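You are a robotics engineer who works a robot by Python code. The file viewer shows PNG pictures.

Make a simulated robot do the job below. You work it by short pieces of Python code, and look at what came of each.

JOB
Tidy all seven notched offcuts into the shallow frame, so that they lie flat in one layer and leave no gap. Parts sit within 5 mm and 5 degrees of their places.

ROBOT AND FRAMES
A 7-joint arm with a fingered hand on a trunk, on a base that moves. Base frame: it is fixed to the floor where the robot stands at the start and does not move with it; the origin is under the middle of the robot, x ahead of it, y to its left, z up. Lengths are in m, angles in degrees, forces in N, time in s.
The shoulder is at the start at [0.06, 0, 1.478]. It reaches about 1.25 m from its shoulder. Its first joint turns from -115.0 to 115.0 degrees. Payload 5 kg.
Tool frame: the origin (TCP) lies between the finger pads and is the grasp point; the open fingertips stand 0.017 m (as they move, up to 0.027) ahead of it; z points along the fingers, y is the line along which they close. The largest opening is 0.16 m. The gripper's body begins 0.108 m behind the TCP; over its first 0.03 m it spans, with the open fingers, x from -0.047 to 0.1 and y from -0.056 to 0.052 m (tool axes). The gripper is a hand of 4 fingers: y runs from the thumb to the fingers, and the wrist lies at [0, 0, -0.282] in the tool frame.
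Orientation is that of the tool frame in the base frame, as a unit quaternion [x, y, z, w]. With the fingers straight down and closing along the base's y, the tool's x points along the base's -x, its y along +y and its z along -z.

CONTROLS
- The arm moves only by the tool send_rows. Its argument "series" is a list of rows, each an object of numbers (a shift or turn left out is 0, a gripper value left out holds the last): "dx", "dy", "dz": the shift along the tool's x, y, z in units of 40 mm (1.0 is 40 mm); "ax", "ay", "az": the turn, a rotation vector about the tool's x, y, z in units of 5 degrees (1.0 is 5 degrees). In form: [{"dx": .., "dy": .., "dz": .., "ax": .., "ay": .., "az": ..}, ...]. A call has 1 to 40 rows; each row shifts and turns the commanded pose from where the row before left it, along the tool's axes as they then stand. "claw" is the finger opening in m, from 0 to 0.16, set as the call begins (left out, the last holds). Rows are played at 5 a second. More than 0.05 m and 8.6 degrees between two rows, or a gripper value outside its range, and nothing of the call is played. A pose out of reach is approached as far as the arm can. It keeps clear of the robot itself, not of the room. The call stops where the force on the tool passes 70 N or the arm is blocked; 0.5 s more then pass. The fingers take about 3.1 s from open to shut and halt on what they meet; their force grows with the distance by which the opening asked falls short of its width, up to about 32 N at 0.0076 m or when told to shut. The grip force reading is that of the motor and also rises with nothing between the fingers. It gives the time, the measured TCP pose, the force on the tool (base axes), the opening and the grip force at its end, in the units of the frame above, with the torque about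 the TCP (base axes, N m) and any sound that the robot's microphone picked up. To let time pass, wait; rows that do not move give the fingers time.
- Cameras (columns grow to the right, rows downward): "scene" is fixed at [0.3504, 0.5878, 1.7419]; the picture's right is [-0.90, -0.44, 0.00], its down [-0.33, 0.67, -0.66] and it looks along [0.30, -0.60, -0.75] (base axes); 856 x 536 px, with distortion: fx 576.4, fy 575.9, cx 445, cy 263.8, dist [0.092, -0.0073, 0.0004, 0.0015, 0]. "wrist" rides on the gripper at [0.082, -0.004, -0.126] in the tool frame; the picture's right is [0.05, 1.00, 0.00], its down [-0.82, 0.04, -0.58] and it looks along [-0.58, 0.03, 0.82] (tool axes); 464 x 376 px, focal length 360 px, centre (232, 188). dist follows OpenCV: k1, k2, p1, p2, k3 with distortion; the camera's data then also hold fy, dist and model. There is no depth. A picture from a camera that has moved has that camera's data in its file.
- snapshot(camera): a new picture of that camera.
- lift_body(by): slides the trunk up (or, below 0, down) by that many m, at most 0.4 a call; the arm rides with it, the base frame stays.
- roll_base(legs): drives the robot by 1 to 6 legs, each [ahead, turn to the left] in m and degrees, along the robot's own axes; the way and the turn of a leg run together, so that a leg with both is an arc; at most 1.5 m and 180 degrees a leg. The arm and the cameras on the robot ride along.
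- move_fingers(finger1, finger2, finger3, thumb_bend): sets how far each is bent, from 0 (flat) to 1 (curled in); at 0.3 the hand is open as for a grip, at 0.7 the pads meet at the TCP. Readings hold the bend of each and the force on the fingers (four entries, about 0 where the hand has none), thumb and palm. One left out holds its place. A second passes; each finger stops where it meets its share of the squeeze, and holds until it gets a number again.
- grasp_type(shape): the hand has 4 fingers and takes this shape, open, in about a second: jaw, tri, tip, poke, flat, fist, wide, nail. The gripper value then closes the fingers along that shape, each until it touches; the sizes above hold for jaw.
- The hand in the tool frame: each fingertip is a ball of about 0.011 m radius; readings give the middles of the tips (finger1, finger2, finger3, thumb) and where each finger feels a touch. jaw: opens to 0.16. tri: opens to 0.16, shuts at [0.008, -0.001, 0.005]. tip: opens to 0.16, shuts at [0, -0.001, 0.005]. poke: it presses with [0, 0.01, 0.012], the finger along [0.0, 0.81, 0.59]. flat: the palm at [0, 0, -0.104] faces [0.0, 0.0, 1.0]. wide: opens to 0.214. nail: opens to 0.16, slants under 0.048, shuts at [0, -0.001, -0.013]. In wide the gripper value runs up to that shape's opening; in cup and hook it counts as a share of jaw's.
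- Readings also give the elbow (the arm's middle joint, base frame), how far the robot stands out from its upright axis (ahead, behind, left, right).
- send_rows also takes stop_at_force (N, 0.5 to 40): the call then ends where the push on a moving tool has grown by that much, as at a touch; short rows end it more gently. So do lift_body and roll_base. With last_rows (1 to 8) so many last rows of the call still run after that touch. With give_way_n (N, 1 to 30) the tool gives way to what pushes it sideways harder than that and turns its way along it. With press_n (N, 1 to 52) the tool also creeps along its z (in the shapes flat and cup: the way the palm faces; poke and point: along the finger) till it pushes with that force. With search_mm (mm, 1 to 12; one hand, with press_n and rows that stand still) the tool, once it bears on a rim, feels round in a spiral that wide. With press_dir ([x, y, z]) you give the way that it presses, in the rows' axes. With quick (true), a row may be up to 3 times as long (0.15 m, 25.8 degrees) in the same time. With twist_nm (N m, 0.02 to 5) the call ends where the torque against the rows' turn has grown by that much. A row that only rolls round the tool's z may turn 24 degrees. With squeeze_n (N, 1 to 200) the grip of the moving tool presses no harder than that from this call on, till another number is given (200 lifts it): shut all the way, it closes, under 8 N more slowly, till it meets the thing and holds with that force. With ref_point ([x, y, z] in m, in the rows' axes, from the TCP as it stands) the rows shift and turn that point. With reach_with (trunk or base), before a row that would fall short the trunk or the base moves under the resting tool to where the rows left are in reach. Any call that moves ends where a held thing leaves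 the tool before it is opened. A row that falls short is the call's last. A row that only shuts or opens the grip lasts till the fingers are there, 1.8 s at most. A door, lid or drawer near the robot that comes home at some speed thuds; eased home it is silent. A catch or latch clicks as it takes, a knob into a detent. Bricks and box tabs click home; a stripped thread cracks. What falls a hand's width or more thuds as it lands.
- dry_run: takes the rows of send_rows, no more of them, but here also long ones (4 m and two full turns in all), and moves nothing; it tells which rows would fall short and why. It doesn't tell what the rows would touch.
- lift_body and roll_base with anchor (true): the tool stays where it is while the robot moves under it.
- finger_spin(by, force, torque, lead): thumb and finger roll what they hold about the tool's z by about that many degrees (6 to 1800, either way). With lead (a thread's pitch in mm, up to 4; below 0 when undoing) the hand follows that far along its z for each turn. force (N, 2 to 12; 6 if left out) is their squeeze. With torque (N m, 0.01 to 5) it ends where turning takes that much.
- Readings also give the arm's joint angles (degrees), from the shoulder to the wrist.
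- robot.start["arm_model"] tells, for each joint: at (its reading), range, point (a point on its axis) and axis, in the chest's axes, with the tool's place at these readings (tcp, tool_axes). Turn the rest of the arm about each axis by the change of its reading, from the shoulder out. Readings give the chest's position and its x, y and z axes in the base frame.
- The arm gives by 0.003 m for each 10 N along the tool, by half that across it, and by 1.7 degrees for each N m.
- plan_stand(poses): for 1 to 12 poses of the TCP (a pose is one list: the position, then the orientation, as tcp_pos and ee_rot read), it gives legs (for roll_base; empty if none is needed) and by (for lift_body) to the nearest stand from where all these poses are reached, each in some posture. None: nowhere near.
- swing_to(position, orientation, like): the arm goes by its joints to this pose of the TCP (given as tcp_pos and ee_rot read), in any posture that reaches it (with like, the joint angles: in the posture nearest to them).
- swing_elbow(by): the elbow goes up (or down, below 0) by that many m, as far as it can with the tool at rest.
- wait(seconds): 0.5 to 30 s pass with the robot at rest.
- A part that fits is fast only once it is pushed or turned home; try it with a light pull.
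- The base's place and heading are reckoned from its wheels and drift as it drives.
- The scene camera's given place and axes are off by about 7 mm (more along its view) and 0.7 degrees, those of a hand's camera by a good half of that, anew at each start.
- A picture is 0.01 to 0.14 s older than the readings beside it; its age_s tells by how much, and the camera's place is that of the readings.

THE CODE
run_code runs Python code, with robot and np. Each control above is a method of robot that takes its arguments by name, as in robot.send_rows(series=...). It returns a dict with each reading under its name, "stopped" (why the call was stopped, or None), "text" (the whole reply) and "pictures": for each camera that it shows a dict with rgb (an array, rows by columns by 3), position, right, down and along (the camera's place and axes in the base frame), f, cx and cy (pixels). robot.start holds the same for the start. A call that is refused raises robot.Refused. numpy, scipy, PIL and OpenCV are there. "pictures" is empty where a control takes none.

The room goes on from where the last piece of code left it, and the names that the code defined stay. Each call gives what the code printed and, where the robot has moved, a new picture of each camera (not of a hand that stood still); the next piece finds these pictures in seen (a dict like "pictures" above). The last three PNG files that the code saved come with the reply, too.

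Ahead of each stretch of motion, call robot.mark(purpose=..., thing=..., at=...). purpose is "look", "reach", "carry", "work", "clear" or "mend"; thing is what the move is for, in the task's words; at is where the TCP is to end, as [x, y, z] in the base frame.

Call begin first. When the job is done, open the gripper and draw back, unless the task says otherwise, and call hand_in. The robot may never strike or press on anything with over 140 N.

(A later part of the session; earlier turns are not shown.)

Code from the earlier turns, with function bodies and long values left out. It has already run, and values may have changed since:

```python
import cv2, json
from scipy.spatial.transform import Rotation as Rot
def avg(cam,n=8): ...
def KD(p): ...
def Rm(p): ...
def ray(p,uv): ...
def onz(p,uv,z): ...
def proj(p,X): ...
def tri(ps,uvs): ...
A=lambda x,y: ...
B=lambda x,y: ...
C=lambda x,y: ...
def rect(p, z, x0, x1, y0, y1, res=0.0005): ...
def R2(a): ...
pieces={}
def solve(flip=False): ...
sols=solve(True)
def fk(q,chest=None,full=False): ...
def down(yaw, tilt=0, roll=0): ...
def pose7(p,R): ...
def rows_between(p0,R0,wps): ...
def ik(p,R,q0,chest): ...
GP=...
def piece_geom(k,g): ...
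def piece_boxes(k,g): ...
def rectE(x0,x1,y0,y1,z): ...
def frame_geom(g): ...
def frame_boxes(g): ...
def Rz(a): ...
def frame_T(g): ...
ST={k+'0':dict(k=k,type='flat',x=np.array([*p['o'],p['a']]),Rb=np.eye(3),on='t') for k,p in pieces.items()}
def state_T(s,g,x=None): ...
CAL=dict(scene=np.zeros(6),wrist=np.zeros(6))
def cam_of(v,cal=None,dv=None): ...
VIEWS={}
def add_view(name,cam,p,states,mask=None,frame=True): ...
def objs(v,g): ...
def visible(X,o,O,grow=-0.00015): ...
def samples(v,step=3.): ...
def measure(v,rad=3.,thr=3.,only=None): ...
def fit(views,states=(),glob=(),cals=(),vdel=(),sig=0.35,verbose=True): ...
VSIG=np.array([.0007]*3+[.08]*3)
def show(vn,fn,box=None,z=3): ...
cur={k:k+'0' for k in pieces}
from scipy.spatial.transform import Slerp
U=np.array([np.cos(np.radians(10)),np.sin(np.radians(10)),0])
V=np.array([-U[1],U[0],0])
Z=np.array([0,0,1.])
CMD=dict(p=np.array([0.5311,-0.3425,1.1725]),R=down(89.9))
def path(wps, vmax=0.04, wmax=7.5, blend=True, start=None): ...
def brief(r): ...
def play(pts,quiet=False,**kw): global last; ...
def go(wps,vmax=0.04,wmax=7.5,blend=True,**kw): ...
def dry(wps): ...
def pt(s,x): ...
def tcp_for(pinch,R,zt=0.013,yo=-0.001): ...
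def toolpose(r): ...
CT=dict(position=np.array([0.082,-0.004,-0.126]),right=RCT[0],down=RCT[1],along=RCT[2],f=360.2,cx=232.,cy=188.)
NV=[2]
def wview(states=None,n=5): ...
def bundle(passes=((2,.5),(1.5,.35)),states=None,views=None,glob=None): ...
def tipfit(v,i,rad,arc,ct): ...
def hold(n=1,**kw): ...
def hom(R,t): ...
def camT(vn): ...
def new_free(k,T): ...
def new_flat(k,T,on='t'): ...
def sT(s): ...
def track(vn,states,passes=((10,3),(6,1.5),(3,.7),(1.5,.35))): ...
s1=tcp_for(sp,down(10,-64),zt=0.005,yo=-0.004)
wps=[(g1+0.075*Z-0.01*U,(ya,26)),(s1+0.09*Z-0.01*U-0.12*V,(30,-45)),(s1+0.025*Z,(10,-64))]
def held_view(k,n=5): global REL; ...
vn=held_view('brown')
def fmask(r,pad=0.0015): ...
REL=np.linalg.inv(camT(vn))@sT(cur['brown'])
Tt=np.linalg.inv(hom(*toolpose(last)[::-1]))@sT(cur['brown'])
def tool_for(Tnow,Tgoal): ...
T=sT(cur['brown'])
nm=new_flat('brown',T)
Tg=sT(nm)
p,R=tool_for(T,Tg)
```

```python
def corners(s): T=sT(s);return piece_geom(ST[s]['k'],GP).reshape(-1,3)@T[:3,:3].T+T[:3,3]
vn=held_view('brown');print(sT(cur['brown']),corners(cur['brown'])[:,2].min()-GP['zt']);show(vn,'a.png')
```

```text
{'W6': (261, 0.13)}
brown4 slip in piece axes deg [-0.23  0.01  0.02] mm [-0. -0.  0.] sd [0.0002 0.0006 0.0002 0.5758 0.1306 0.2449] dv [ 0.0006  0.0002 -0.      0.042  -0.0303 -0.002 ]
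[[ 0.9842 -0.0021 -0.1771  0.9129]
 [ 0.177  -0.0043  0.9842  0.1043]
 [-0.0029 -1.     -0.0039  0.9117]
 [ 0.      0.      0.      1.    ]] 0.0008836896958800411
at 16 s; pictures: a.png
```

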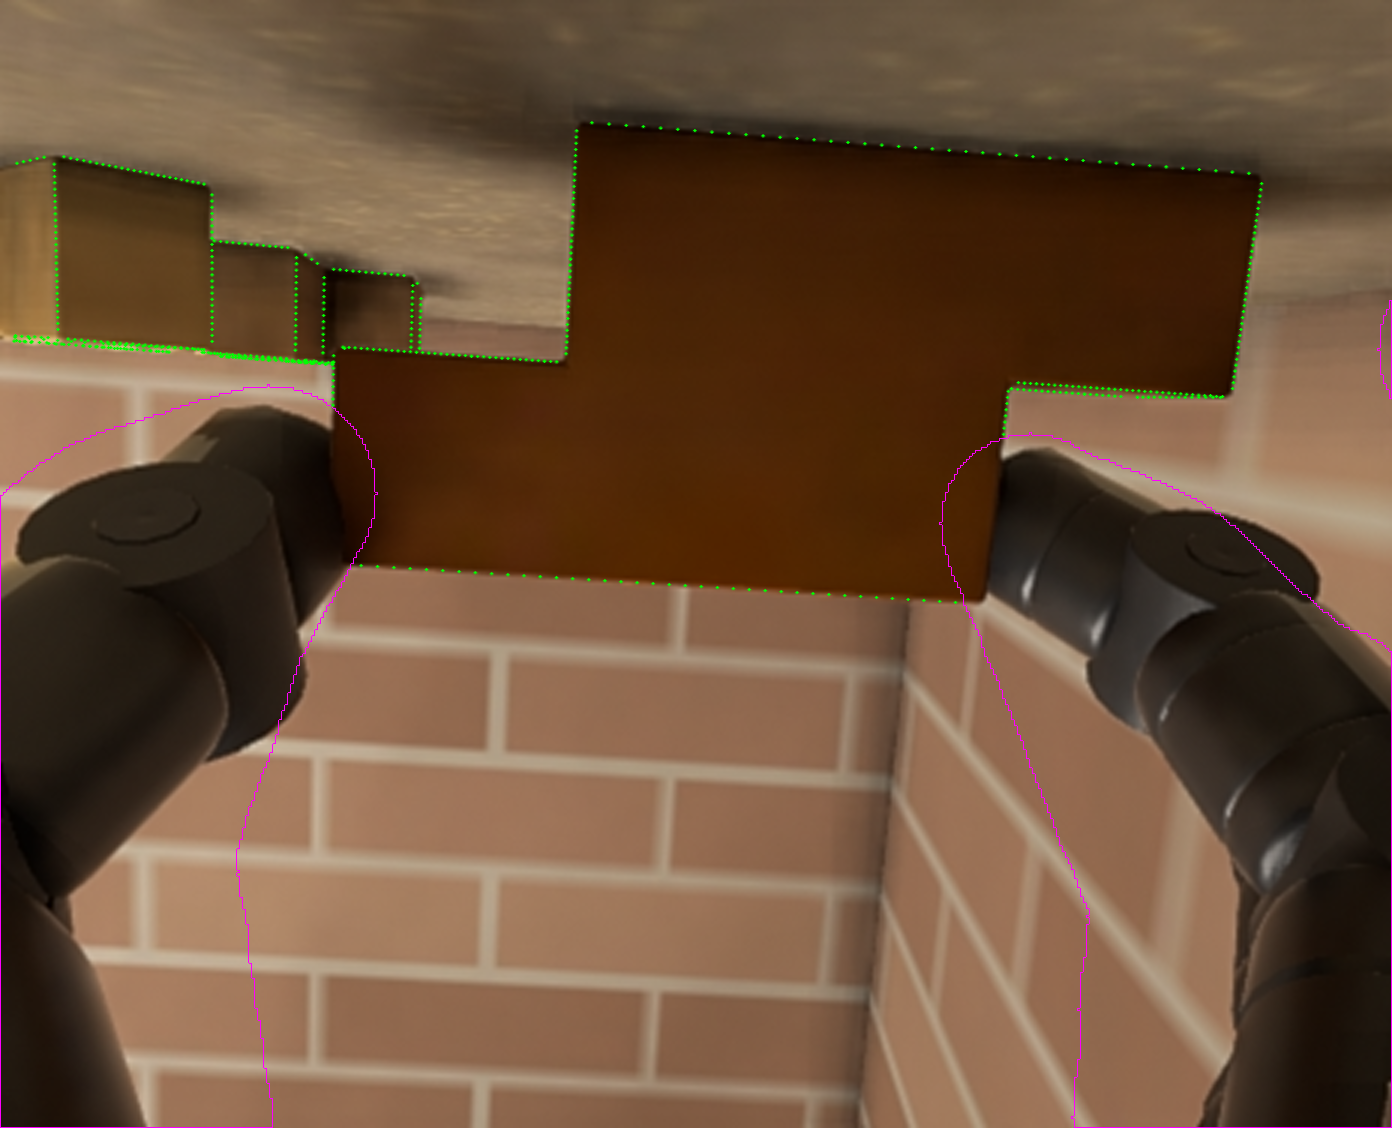

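```python
r=play([(CMD['p']-0.0012*Z,CMD['R'])],quiet=True)
robot.mark(purpose='clear',thing='brown notched offcut',at=CMD['p'].tolist())
r=hold(1,claw=0.11)
Tb=sT(cur['brown']);nm=new_flat('brown',Tb);x0=ST[nm]['x'].copy();vn=wview();track(vn,[nm]);print(x0,ST[nm]['x'],VIEWS[vn]['d']);show(vn,'a.png')
```

```text
err mm [-2.   1.1  1. ] deg [ 0.17  0.34 -0.01]
{'stopped': None, 'time': 18.6, 'tcp_pos': [0.9537, 0.1234, 0.9017], 'ft_force': [-0.5, 0.5, -0.7], 'ft_torque': [-0.02, -0.03, 0.01], 'grip_width': 0.1109, 'grip_force': 0.0, 'joint angles': [-58.0, 99.7, -42.6, 69.6, -4.4, 56.7, 39.9], 'elbow': [0.5974, 0.3976, 1.3628], 'finger forces': [0.1, 0.0, 0.1, 0.0, 0.1, 0.0], 'fingertips': [[0.0302, 0.1229, -0.0132], [0.0009, 0.0647, 0.0057], [-0.0299, 0.1226, -0.0135], [0.0001, -0.0675, 0.0042]], 'chest position': [0.2531, -0.0004, 1.4771]}
['mean force: [0.03, 0.0, -0.1]', "joints allow a turn about the tool's z of: [0.0, -240.0]"]
{'W7': (298, 0.15)}
[ 0.9128  0.1041 10.1979] [0.9131 0.1058 9.3743] [ 0.0011  0.0008  0.0003 -0.0054 -0.052  -0.0046]
at 19 s; pictures: scene, wrist, a.png
```

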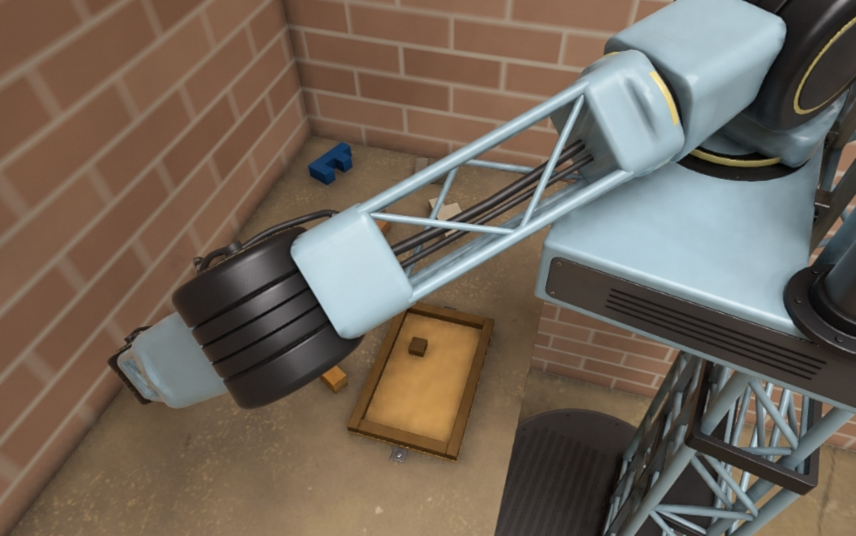

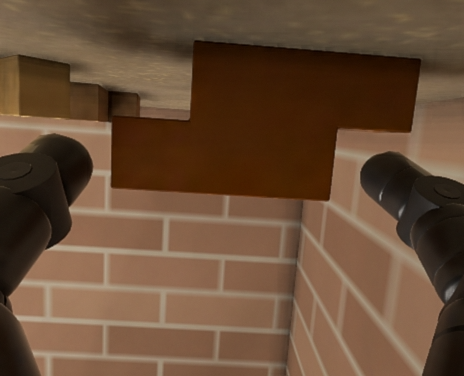

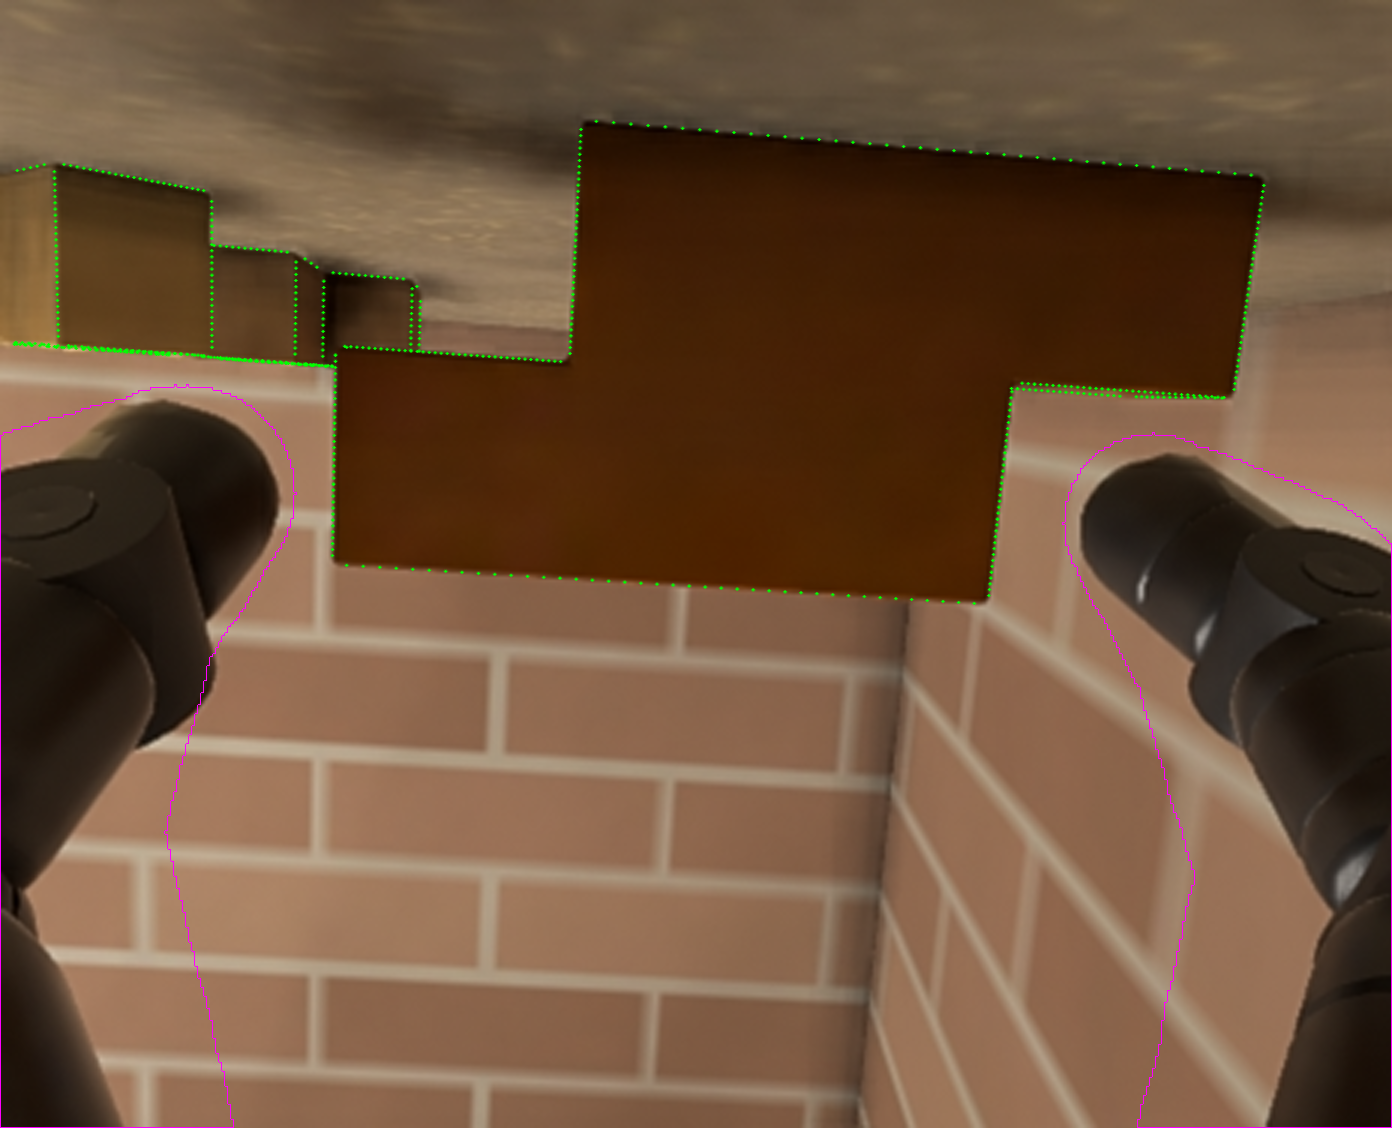

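```python
c=GP['c'];s=cur['brown'];ya=ST[s]['x'][2]
pin=pt(s,[1.5*c,0.013,-0.0065])
g2=tcp_for(pin,down(ya,75),zt=0.005,yo=-0.002)+[0.001,-0.001,0];print(pin,g2)
robot.mark(purpose='reach',thing='brown notched offcut (grip from the other side)',at=g2.tolist())
wps=[(CMD['p']+0.03*Z,(ya,-45)),(g2+0.035*Z,(ya,5)),(g2+0.03*Z,(ya,60)),(g2+0.012*Z,(ya,73))]
dry(wps+[(g2,(ya,75))])
pts=path(wps,vmax=0.02,wmax=6.5);pts+=path([(g2,(ya,75))],vmax=0.008,start=pts[-1])
r=play(pts)
vn=wview();x0=ST[s]['x'].copy();track(vn,[s]);print(x0,ST[s]['x'],VIEWS[vn]['d']);show(vn,'a.png')
```

```text
[0.9572 0.1065 0.8974] [0.961  0.101  0.8987]
every row is in reach

err mm [-2.1  1.9 -0.7] deg [-0.1  -0.13  0.24]
{'stopped': None, 'time': 24.3, 'tcp_pos': [0.9589, 0.1029, 0.898], 'ft_force': [0.2, 0.3, 0.5], 'ft_torque': [-0.02, 0.02, 0.01], 'grip_width': 0.1107, 'grip_force': 0.1, 'joint angles': [33.9, 102.9, 35.7, 60.6, 21.0, 69.4, -51.7], 'elbow': [0.7236, -0.2482, 1.3329], 'finger forces': [0.1, 0.0, 0.0, 0.0, 0.0, 0.0], 'fingertips': [[0.0304, 0.1237, -0.0149], [0.0009, 0.0647, 0.0057], [-0.0301, 0.1248, -0.0157], [0.0001, -0.0675, 0.0042]], 'chest position': [0.2543, 0.0001, 1.4773]}
["joints allow a turn about the tool's z of: [240.0, -40.0]"]
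{'W8': (313, 0.16)}
[0.9131 0.1058 9.3743] [0.9121 0.099  9.3084] [-0.0002 -0.003  -0.0031 -0.1373  0.0173 -0.0161]
at 24 s; pictures: scene, wrist, a.png
```

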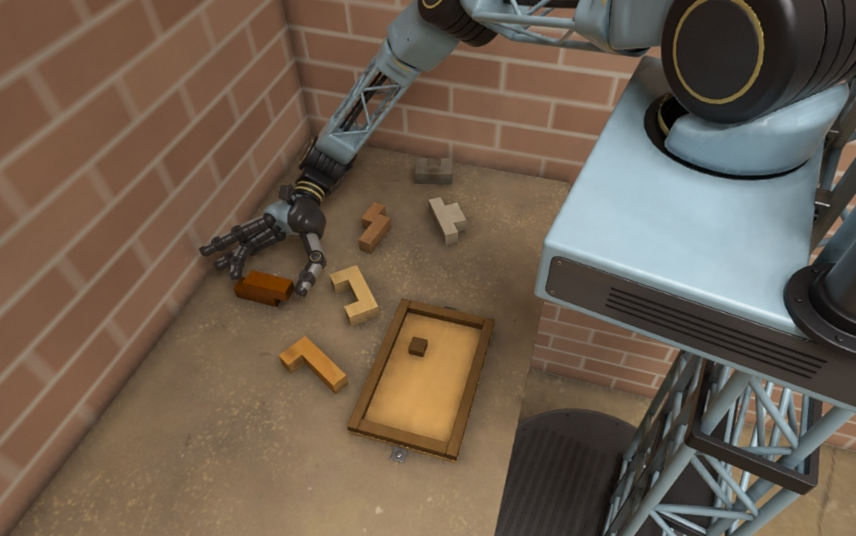

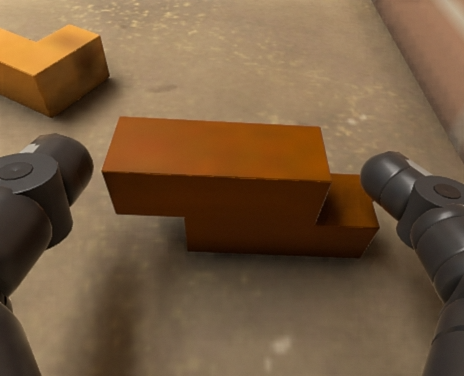

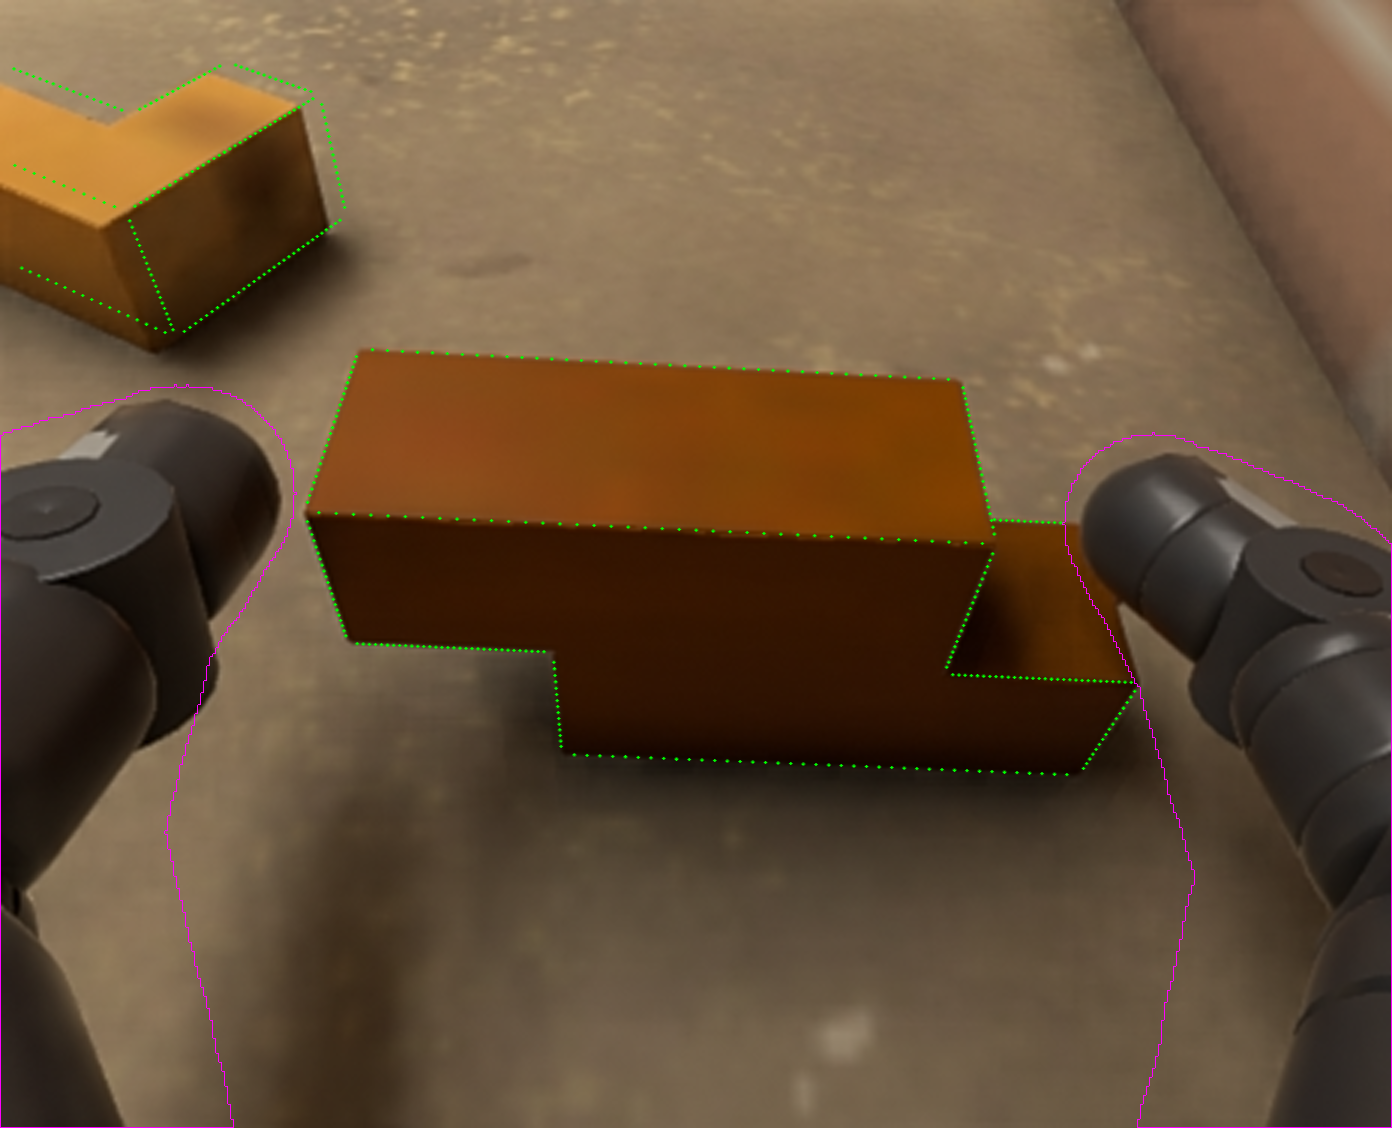

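```python
def locate(vn,only=None,passes=((14,4),(8,2),(4,1),(1.5,.35))):
    global VSIG
    o=VSIG;VSIG=np.array([.02]*3+[.2]*3)
    for rad,sg in passes: measure(VIEWS[vn],rad,only=only);fit([vn],vdel=[vn],sig=sg,verbose=False)
    VSIG=o
Dd=ST[s]['x']-x0;ST[s]['x']=x0.copy();VIEWS[vn]['d'][:3]-=VIEWS[vn]['R0']@np.r_[Dd[:2],0]
locate(vn,passes=((6,2),(4,1),(1.5,.35)));print(VIEWS[vn]['d'])
def sview(boxes=(),states=None):
    nm='S%d'%NV[0];NV[0]+=1;m=np.zeros((536,856),bool)
    for x0,y0,x1,y1 in boxes: m[y0:y1,x0:x1]=True
    add_view(nm,'scene',avg('scene',8),states or list(cur.values()),m);return nm
sn=sview([(200,100,352,270),(295,250,328,298)]);measure(VIEWS[sn],3)
used=lambda:sorted(set(o[0] for v in VIEWS.values() for o in v['obs'])-{'frame'})
sd=fit(list(VIEWS),used(),list(GP),['scene','wrist'],[v for v in VIEWS if v[0]=='W'],sig=1)
sd=bundle(((2.5,.5),(1.5,.35)))
for k,v in VIEWS.items(): print(k,v['d'])
def intool(s,x): return (np.linalg.inv(hom(*toolpose(last)[::-1]))@sT(s)@np.r_[x,1])[:3]
c=GP['c'];print(intool(s,[GP['ins'],0.013,-0.0065]),intool(s,[3*c-GP['ins'],0.013,-0.0065]))
for k in ['W2','W3','W4','W5','W6','W7','W8']:
    T=np.linalg.inv(hom(*toolpose(VIEWS[k]['r'])[::-1]))@camT(k);print(k,T[:3,3])
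show(vn,'a.png');show(sn,'b.png',(190,130,510,480),3)
```

```text
[ 0.0012 -0.0083  0.0012 -0.0499 -0.2586  0.0289]
{'S0': (617, 0.16), 'W0': (268, 0.19), 'W1': (384, 0.15), 'W2': (504, 0.2), 'W3': (328, 0.25), 'W4': (285, 0.26), 'W5': (344, 0.19), 'W6': (261, 0.14), 'W7': (298, 0.16), 'W8': (374, 0.17), 'S9': (565, 0.17)}
{'S0': (614, 0.15), 'W0': (261, 0.17), 'W1': (390, 0.14), 'W2': (503, 0.19), 'W3': (327, 0.23), 'W4': (281, 0.2), 'W5': (346, 0.17), 'W6': (259, 0.13), 'W7': (295, 0.14), 'W8': (374, 0.17), 'S9': (573, 0.16)}
{'S0': (616, 0.13), 'W0': (268, 0.16), 'W1': (383, 0.14), 'W2': (505, 0.18), 'W3': (329, 0.22), 'W4': (286, 0.19), 'W5': (347, 0.15), 'W6': (262, 0.14), 'W7': (297, 0.14), 'W8': (374, 0.15), 'S9': (582, 0.13)}
{'c': (0.029, 0.0), 'ins': (0.0007, 0.0), 'h': (0.0312, 0.0001), 'zt': (0.8496, 0.0004), 'fx': (0.6105, 0.0011), 'fy': (0.1267, 0.0015), 'fa': (10.2075, 0.0925), 'fW': (0.1473, 0.0006), 'fL': (0.2346, 0.0008), 'rw': (0.0187, 0.0002), 'zf': (0.0036, 0.0026), 'zr': (0.0194, 0.0026), 'pw': (0.0283, 0.0006), 'ph': (0.0194, 0.0024)}
{'scene': array([ 0.0044,  0.0004, -0.0001,  0.1903, -0.0457, -0.0354]), 'wrist': array([ 0.0002, -0.0021,  0.0069,  0.0679, -0.22  , -0.0445])} [0.0006 0.0004 0.0005 0.0401 0.0511 0.0508]
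S0 [0. 0. 0. 0. 0. 0.]
W0 [-0.0005  0.0006  0.0003  0.0362  0.1233 -0.0115]
W1 [ 0.0001 -0.0004 -0.0006  0.0056 -0.009   0.0174]
W2 [ 0.0003  0.0006  0.     -0.0275 -0.0275 -0.0279]
W3 [-0.     -0.0004  0.0008 -0.0059 -0.0202 -0.0055]
W4 [-0.     -0.0004  0.0005 -0.0371 -0.0316  0.0098]
W5 [-0.0009 -0.0002 -0.0001  0.0138  0.0163  0.0001]
W6 [-0.      0.     -0.0003  0.0204  0.0135 -0.0007]
W7 [ 0.0004  0.0005  0.0002 -0.0005 -0.0199  0.004 ]
W8 [ 0.0006 -0.0003 -0.0006 -0.0023 -0.0537  0.0127]
S9 [0. 0. 0. 0. 0. 0.]
[-0.0036 -0.0471  0.0021] [-0.0039  0.0385  0.0017]
W2 [ 0.0796 -0.0062 -0.1185]
W3 [ 0.0796 -0.006  -0.1172]
W4 [ 0.0796 -0.0059 -0.1175]
W5 [ 0.0795 -0.0043 -0.1171]
W6 [ 0.0803 -0.0031 -0.1173]
W7 [ 0.0808 -0.0034 -0.117 ]
W8 [ 0.0795 -0.0033 -0.1218]
at 24 s; pictures: a.png, b.png
```

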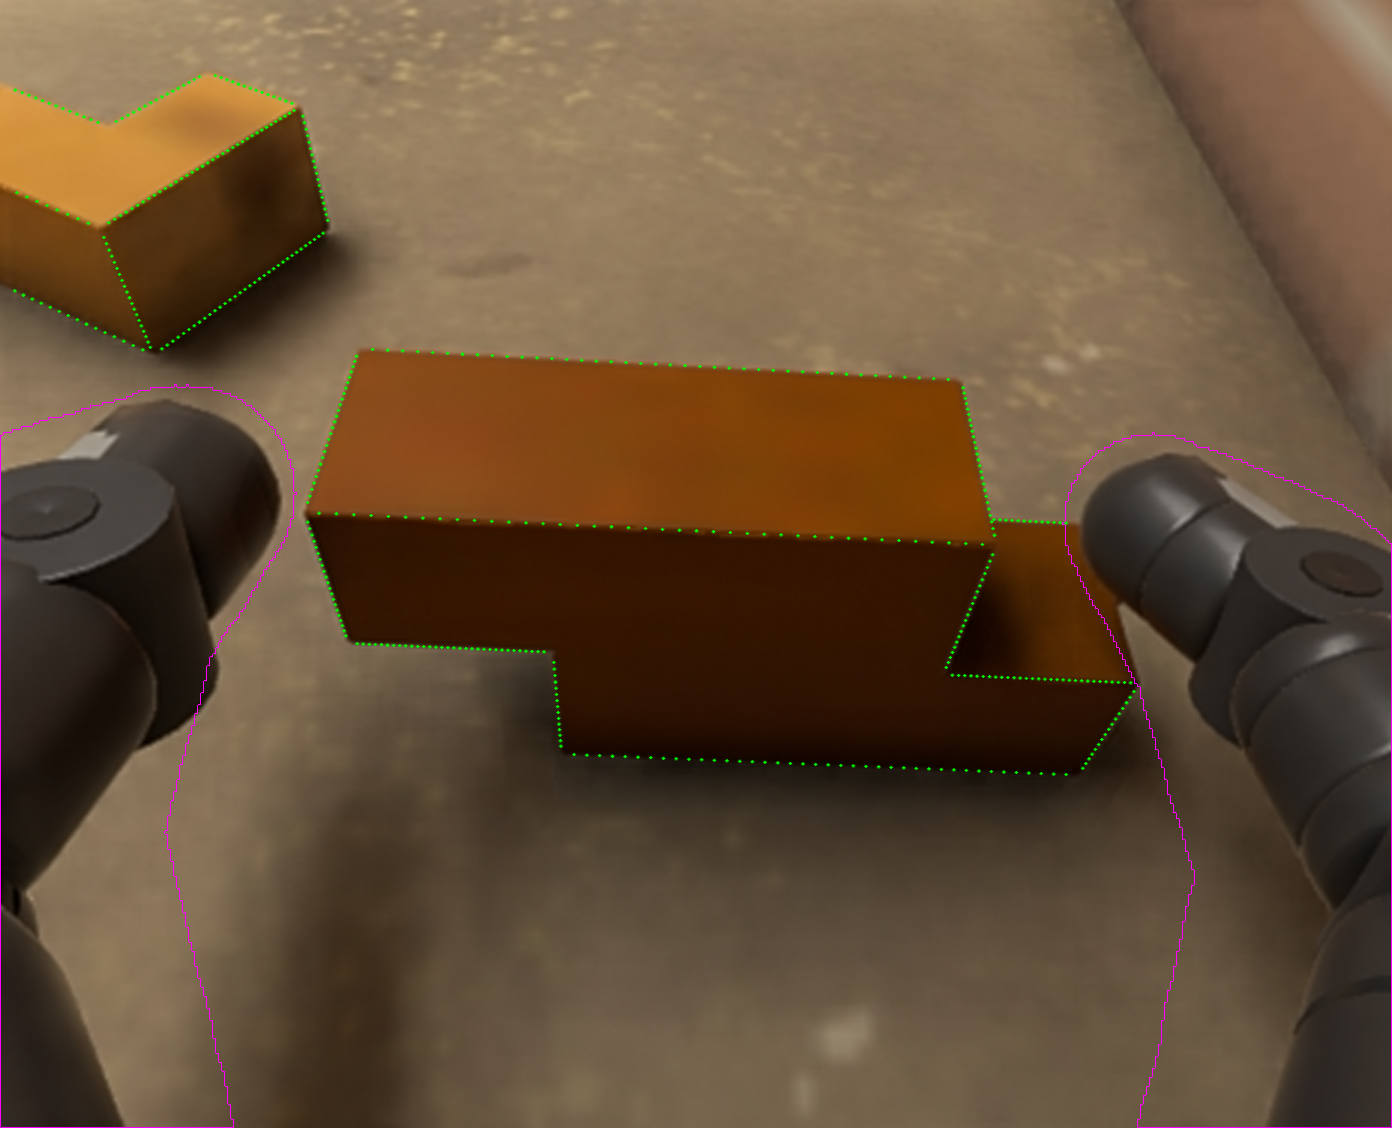

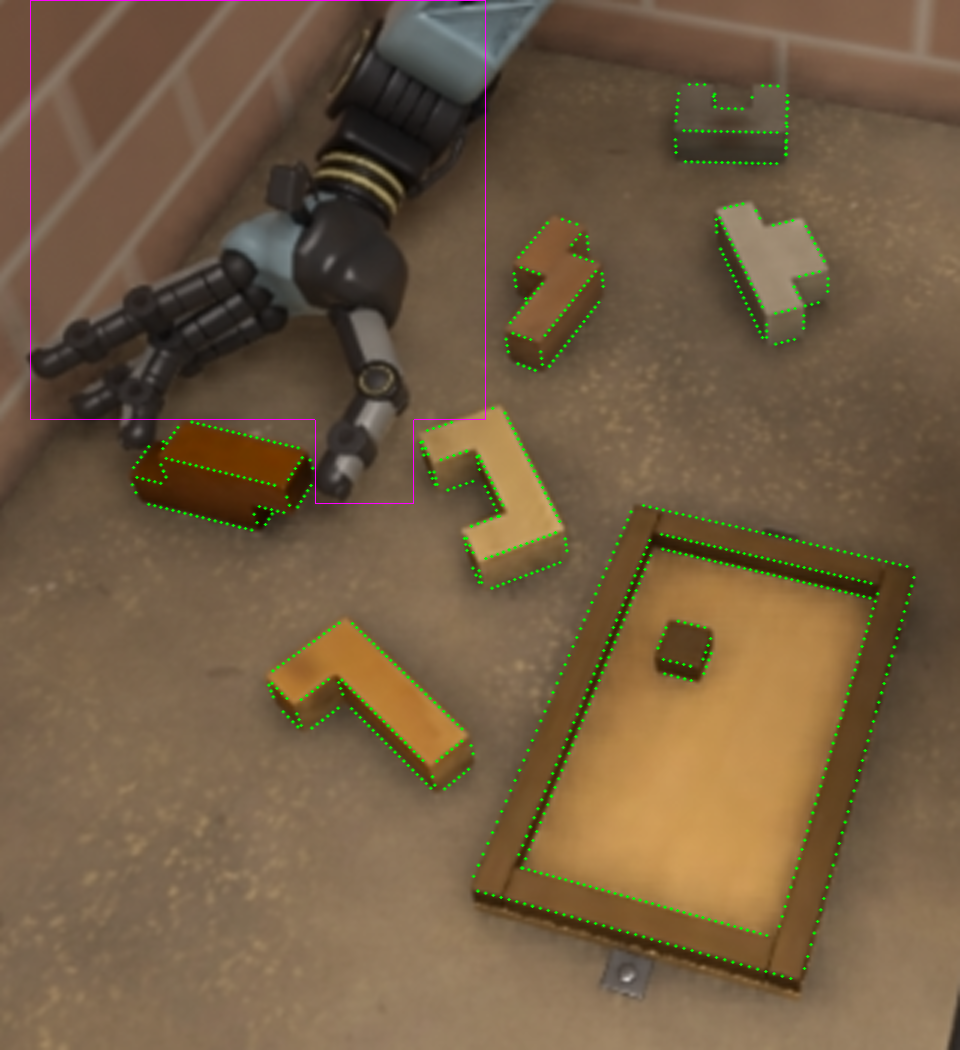

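```python
Rs=[];ps_=[]
for k,v in VIEWS.items():
    if 'cmd' in v:
        T=np.linalg.inv(hom(v['cmd'][1],v['cmd'][0]))@camT(k);T2=np.linalg.inv(hom(*toolpose(v['r'])[::-1]))@camT(k);Rs.append(T2[:3,:3])
        print(k,T[:3,3],T2[:3,3])
HE=hom(Rot.from_matrix(Rs).mean().as_matrix(),np.array([0.0797,-0.0037,-0.1192]))
def toolT(vn): return camT(vn)@np.linalg.inv(HE)
def own(vn,s,x): return (np.linalg.inv(sT(s))@toolT(vn)@np.r_[x,1])[:3]
for k,v in VIEWS.items():
    if 'cmd' in v: T=toolT(k);print(k,((T[:3,3]-v['cmd'][0])*1000).round(1),np.degrees(Rot.from_matrix(T[:3,:3]@v['cmd'][1].T).as_rotvec()).round(2))
print('W4 touches',own('W4','brown1',[0,.0395,.0053]),own('W4','brown1',[0,-.047,.0043]))
print('now',own(vn,s,[0,.0395,.0055]),own(vn,s,[0,-.0465,.0043]))
```

```text
W2 [ 0.0791 -0.0052 -0.1186] [ 0.0796 -0.0062 -0.1185]
W3 [ 0.0793 -0.005  -0.1182] [ 0.0796 -0.006  -0.1172]
W4 [ 0.0793 -0.0051 -0.1181] [ 0.0796 -0.0059 -0.1175]
W5 [ 0.0807 -0.006  -0.1179] [ 0.0795 -0.0043 -0.1171]
W6 [ 0.0799 -0.0054 -0.1187] [ 0.0803 -0.0031 -0.1173]
W7 [ 0.0801 -0.0053 -0.119 ] [ 0.0808 -0.0034 -0.117 ]
W8 [ 0.0796 -0.0049 -0.1194] [ 0.0795 -0.0033 -0.1218]
W2 [-0.2 -0.8 -0.8] [0.23 0.3  0.17]
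W3 [-0.3 -0.8 -1.1] [0.18 0.15 0.15]
W4 [-0.2 -0.9 -1.2] [0.16 0.11 0.16]
W5 [-1.8 -1.1 -1.7] [0.08 0.2  0.13]
W6 [-1.3 -0.6 -0.7] [0.06 0.34 0.06]
W7 [-1.3 -0.2 -0.6] [0.03 0.26 0.08]
W8 [-1.2 -0.5 -0.1] [-0.05 -0.16  0.26]
W4 touches [0.0865 0.0104 0.008 ] [-0.      0.0078  0.0086]
now [ 0.0877  0.0097 -0.0043] [ 0.0017  0.0096 -0.0059]
at 24 s; pictures: none, as the robot has not moved
```

```python
HE[:3,3]=[0.0797,-0.0048,-0.1188]
r=play([(CMD['p']-0.0028*Z-0.002*V+0.0005*U,CMD['R'])],quiet=True)
r=hold(2,claw=0.078,squeeze_n=16)
print(r['bend'])
nm=new_flat('brown',sT(cur['brown']));x0=ST[nm]['x'].copy();vn=wview();track(vn,[nm]);print(x0,ST[nm]['x'],VIEWS[vn]['d']);show(vn,'a.png')
REL=np.linalg.inv(camT(vn))@sT(nm)
print('now',own(vn,nm,[0,.0395,.0055]),own(vn,nm,[0,-.0465,.0043]))
```

```text
err mm [-1.7  1.4  1.2] deg [-0.1  -0.13  0.24]
{'stopped': None, 'time': 26.8, 'tcp_pos': [0.9601, 0.1006, 0.8971], 'ft_force': [-0.1, 0.1, 1.2], 'ft_torque': [0.03, -0.03, 0.01], 'grip_width': 0.0801, 'grip_force': 10.0, 'joint angles': [33.8, 103.2, 35.6, 60.0, 20.9, 69.6, -51.7], 'elbow': [0.7233, -0.245, 1.3307], 'finger forces': [0.0, 11.2, 0.0, 0.0, 11.3, 0.0], 'fingertips': [[0.0294, 0.1057, -0.0002], [0.0003, 0.0473, 0.0058], [-0.0304, 0.1072, -0.0012], [0.0004, -0.0569, 0.004]], 'chest position': [0.2542, -0.0, 1.4773]}
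['mean force: [-0.15, -0.05, -0.04]', 'touch: [-, [0.0, 0.0391, 0.0062], -, [-0.0002, -0.0473, 0.0041]]', "joints allow a turn about the tool's z of: [240.0, -30.0]"]
[0.18, 0.52, 0.16, 0.48]
{'W10': (293, 0.15)}
[0.9106 0.1024 9.32  ] [0.9119 0.103  8.7159] [ 0.0009  0.0005 -0.0001  0.0573 -0.0699  0.0324]
now [ 0.088   0.0119 -0.0059] [ 0.002   0.0117 -0.0084]
at 27 s; pictures: scene, wrist, a.png
```

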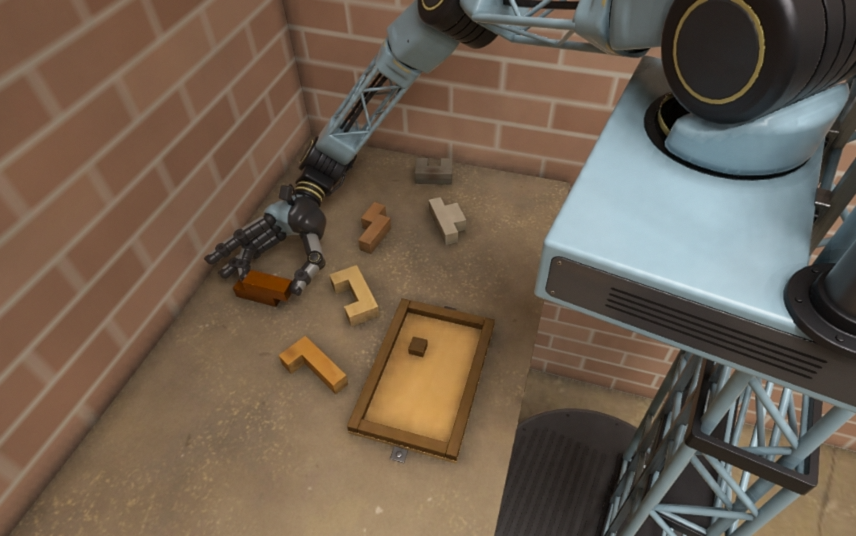

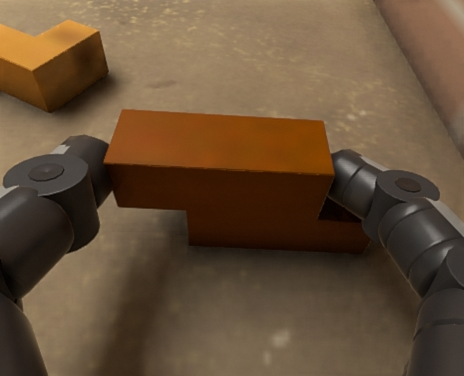

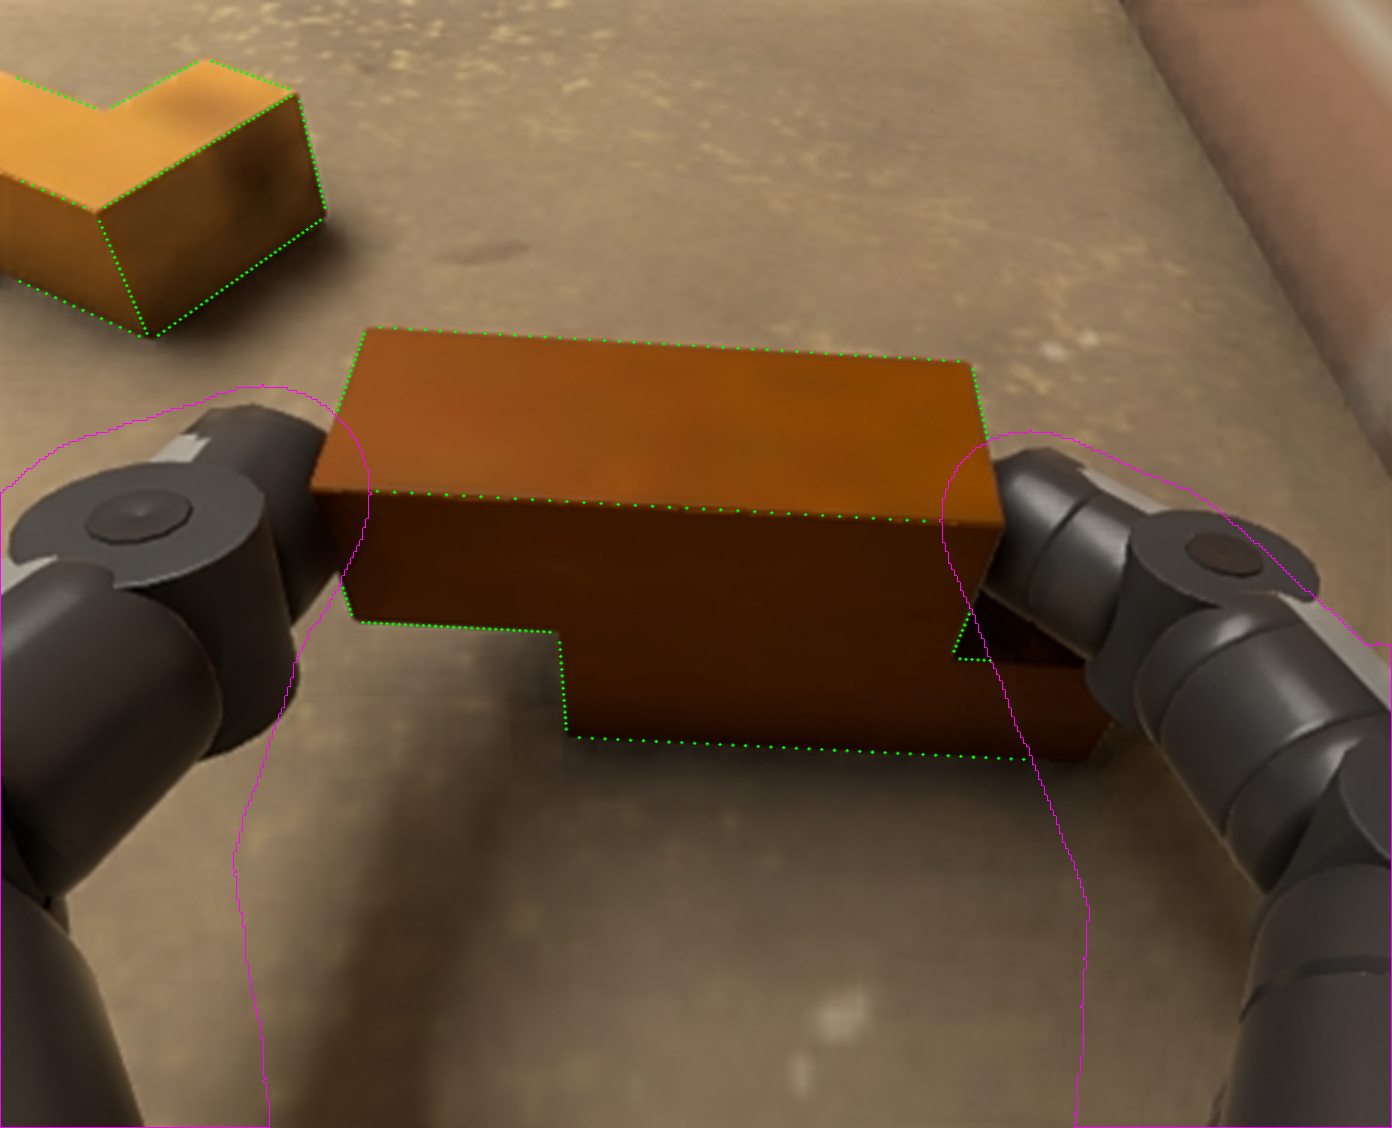

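```python
robot.mark(purpose='carry',thing='brown notched offcut',at=[0.66,0.18,0.88])
last=robot.move_fingers(finger1=0.02,finger3=0.02);print(brief(last),last['bend'])
```

```text
{'stopped': None, 'time': 27.7, 'tcp_pos': [0.9602, 0.1006, 0.8971], 'ft_force': [0.7, 0.4, 0.2], 'ft_torque': [-0.02, -0.03, -0.04], 'grip_width': 0.1689, 'grip_force': 9.5, 'joint angles': [33.9, 103.2, 35.6, 60.0, 20.9, 69.6, -51.7], 'elbow': [0.7233, -0.245, 1.3307], 'finger forces': [0.0, 9.7, 0.1, 0.0, 9.8, 0.1], 'fingertips': [[0.0299, 0.1241, -0.0139], [0.0003, 0.0473, 0.0058], [-0.0299, 0.1111, -0.0042], [0.0004, -0.0569, 0.004]], 'chest position': [0.2542, -0.0, 1.4773]} [0.02, 0.52, 0.13, 0.48]
at 28 s; pictures: scene, wrist
```

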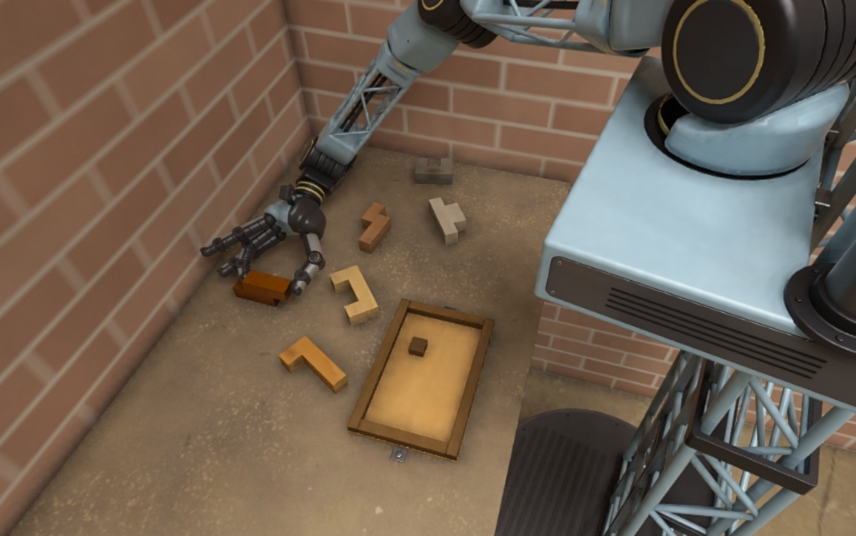

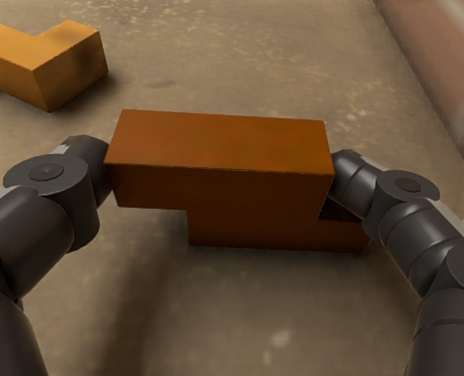

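```python
SOL=sols[0]
def goalT(k,du=0,dv=0,dz=0,da=0,alt=False):
    t,r,(i,j),f=SOL[k];c=GP['c'];R=Rz(90*r)@(np.diag([1.,-1,-1]) if f else np.eye(3));o=np.array([(i-2.5)*c,(j-4)*c,GP['zf']+GP['h']/2])
    piv=np.r_[(np.mean(pieces[k]['cells'],0)+.5)*c,0];cm=R@piv+o+[du,dv,dz]
    R=Rz(da+(180 if alt else 0))@R
    return hom(*frame_T(GP))@hom(R,cm-R@piv)
def yawtilt(R):
    y=np.degrees(np.arctan2(R[1,1],R[0,1]));M=down(y).T@R;return round(y,1),np.degrees(Rot.from_matrix(M).as_rotvec()).round(1)
Tn=sT(cur['brown'])
for alt in (False,True):
    p,R=tool_for(Tn,goalT('brown',alt=alt));print(alt,p,yawtilt(R))
    if yawtilt(R)[0]<0: ALT=alt;pg,Rg=p,R
Rmid=Slerp([0,1],Rot.from_matrix([CMD['R'],Rg]))(0.6).as_matrix()
wps=[(CMD['p']+0.07*Z-0.01*U,CMD['R']),((CMD['p']*0.4+pg*0.6)*[1,1,0]+0.99*Z,Rmid),(pg+0.06*Z,Rg),(pg+0.035*Z,Rg)]
dry(wps+[(pg,Rg)])
```

```text
False [0.6322 0.1506 0.8802] (np.float64(100.2), array([  0.7, -15. ,  -0.1]))
True [0.6643 0.1753 0.8802] (np.float64(-79.8), array([  0.7, -15. ,  -0.1]))
every row is in reach
at 28 s; pictures: scene, wrist
```

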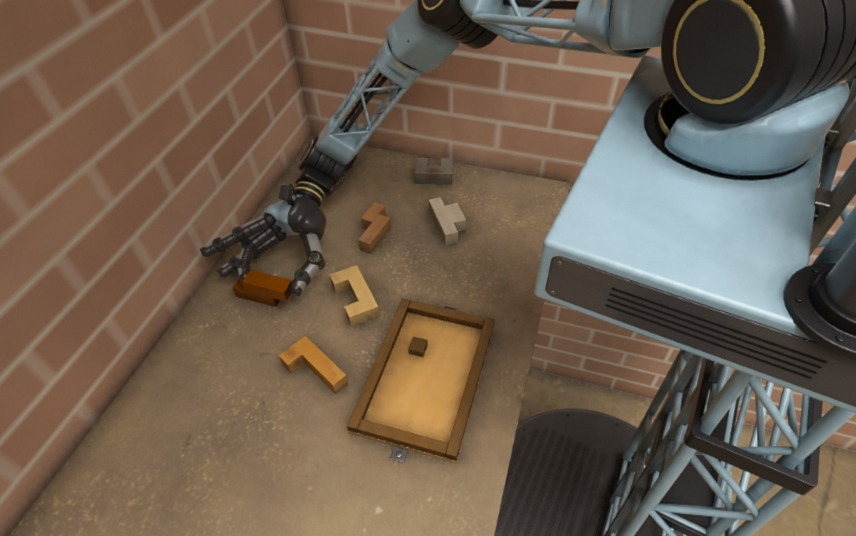

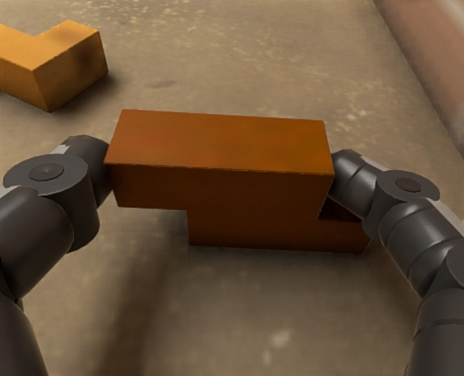

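```python
robot.mark(purpose='carry',thing='brown notched offcut',at=pg.tolist())
r=go(wps,vmax=0.035,wmax=7)
vn=held_view('brown');show(vn,'a.png')
```

```text
err mm [-2.9  0.5  0.7] deg [-0.12  0.16  0.14]
{'stopped': None, 'time': 32.5, 'tcp_pos': [0.6614, 0.1758, 0.9159], 'ft_force': [-0.5, 0.0, -0.4], 'ft_torque': [0.02, -0.03, 0.01], 'grip_width': 0.167, 'grip_force': 9.7, 'joint angles': [2.6, 70.8, 26.5, 121.7, 103.5, -25.0, -11.4], 'elbow': [0.7973, -0.0028, 1.6065], 'finger forces': [0.1, 9.8, 0.0, 0.0, 9.7, 0.0], 'fingertips': [[0.0294, 0.1221, -0.0129], [0.0003, 0.0473, 0.0058], [-0.0292, 0.1114, -0.0028], [0.0004, -0.0569, 0.004]], 'chest position': [0.2542, 0.0002, 1.4777]}
['touch: [-, [0.0001, 0.0385, 0.0063], -, [0.0001, -0.0463, 0.0036]]', "joints allow a turn about the tool's z of: [230.0, -160.0]"]
{'W11': (279, 0.21)}
brown7 slip in piece axes deg [1.51 0.   0.07] mm [ 0.1 -0.1  1.1] sd [0.0002 0.0002 0.0002 0.2926 0.1694 0.3587] dv [-0.0006  0.0021  0.0005  0.1228  0.049  -0.0576]
at 33 s; pictures: scene, wrist, a.png
```

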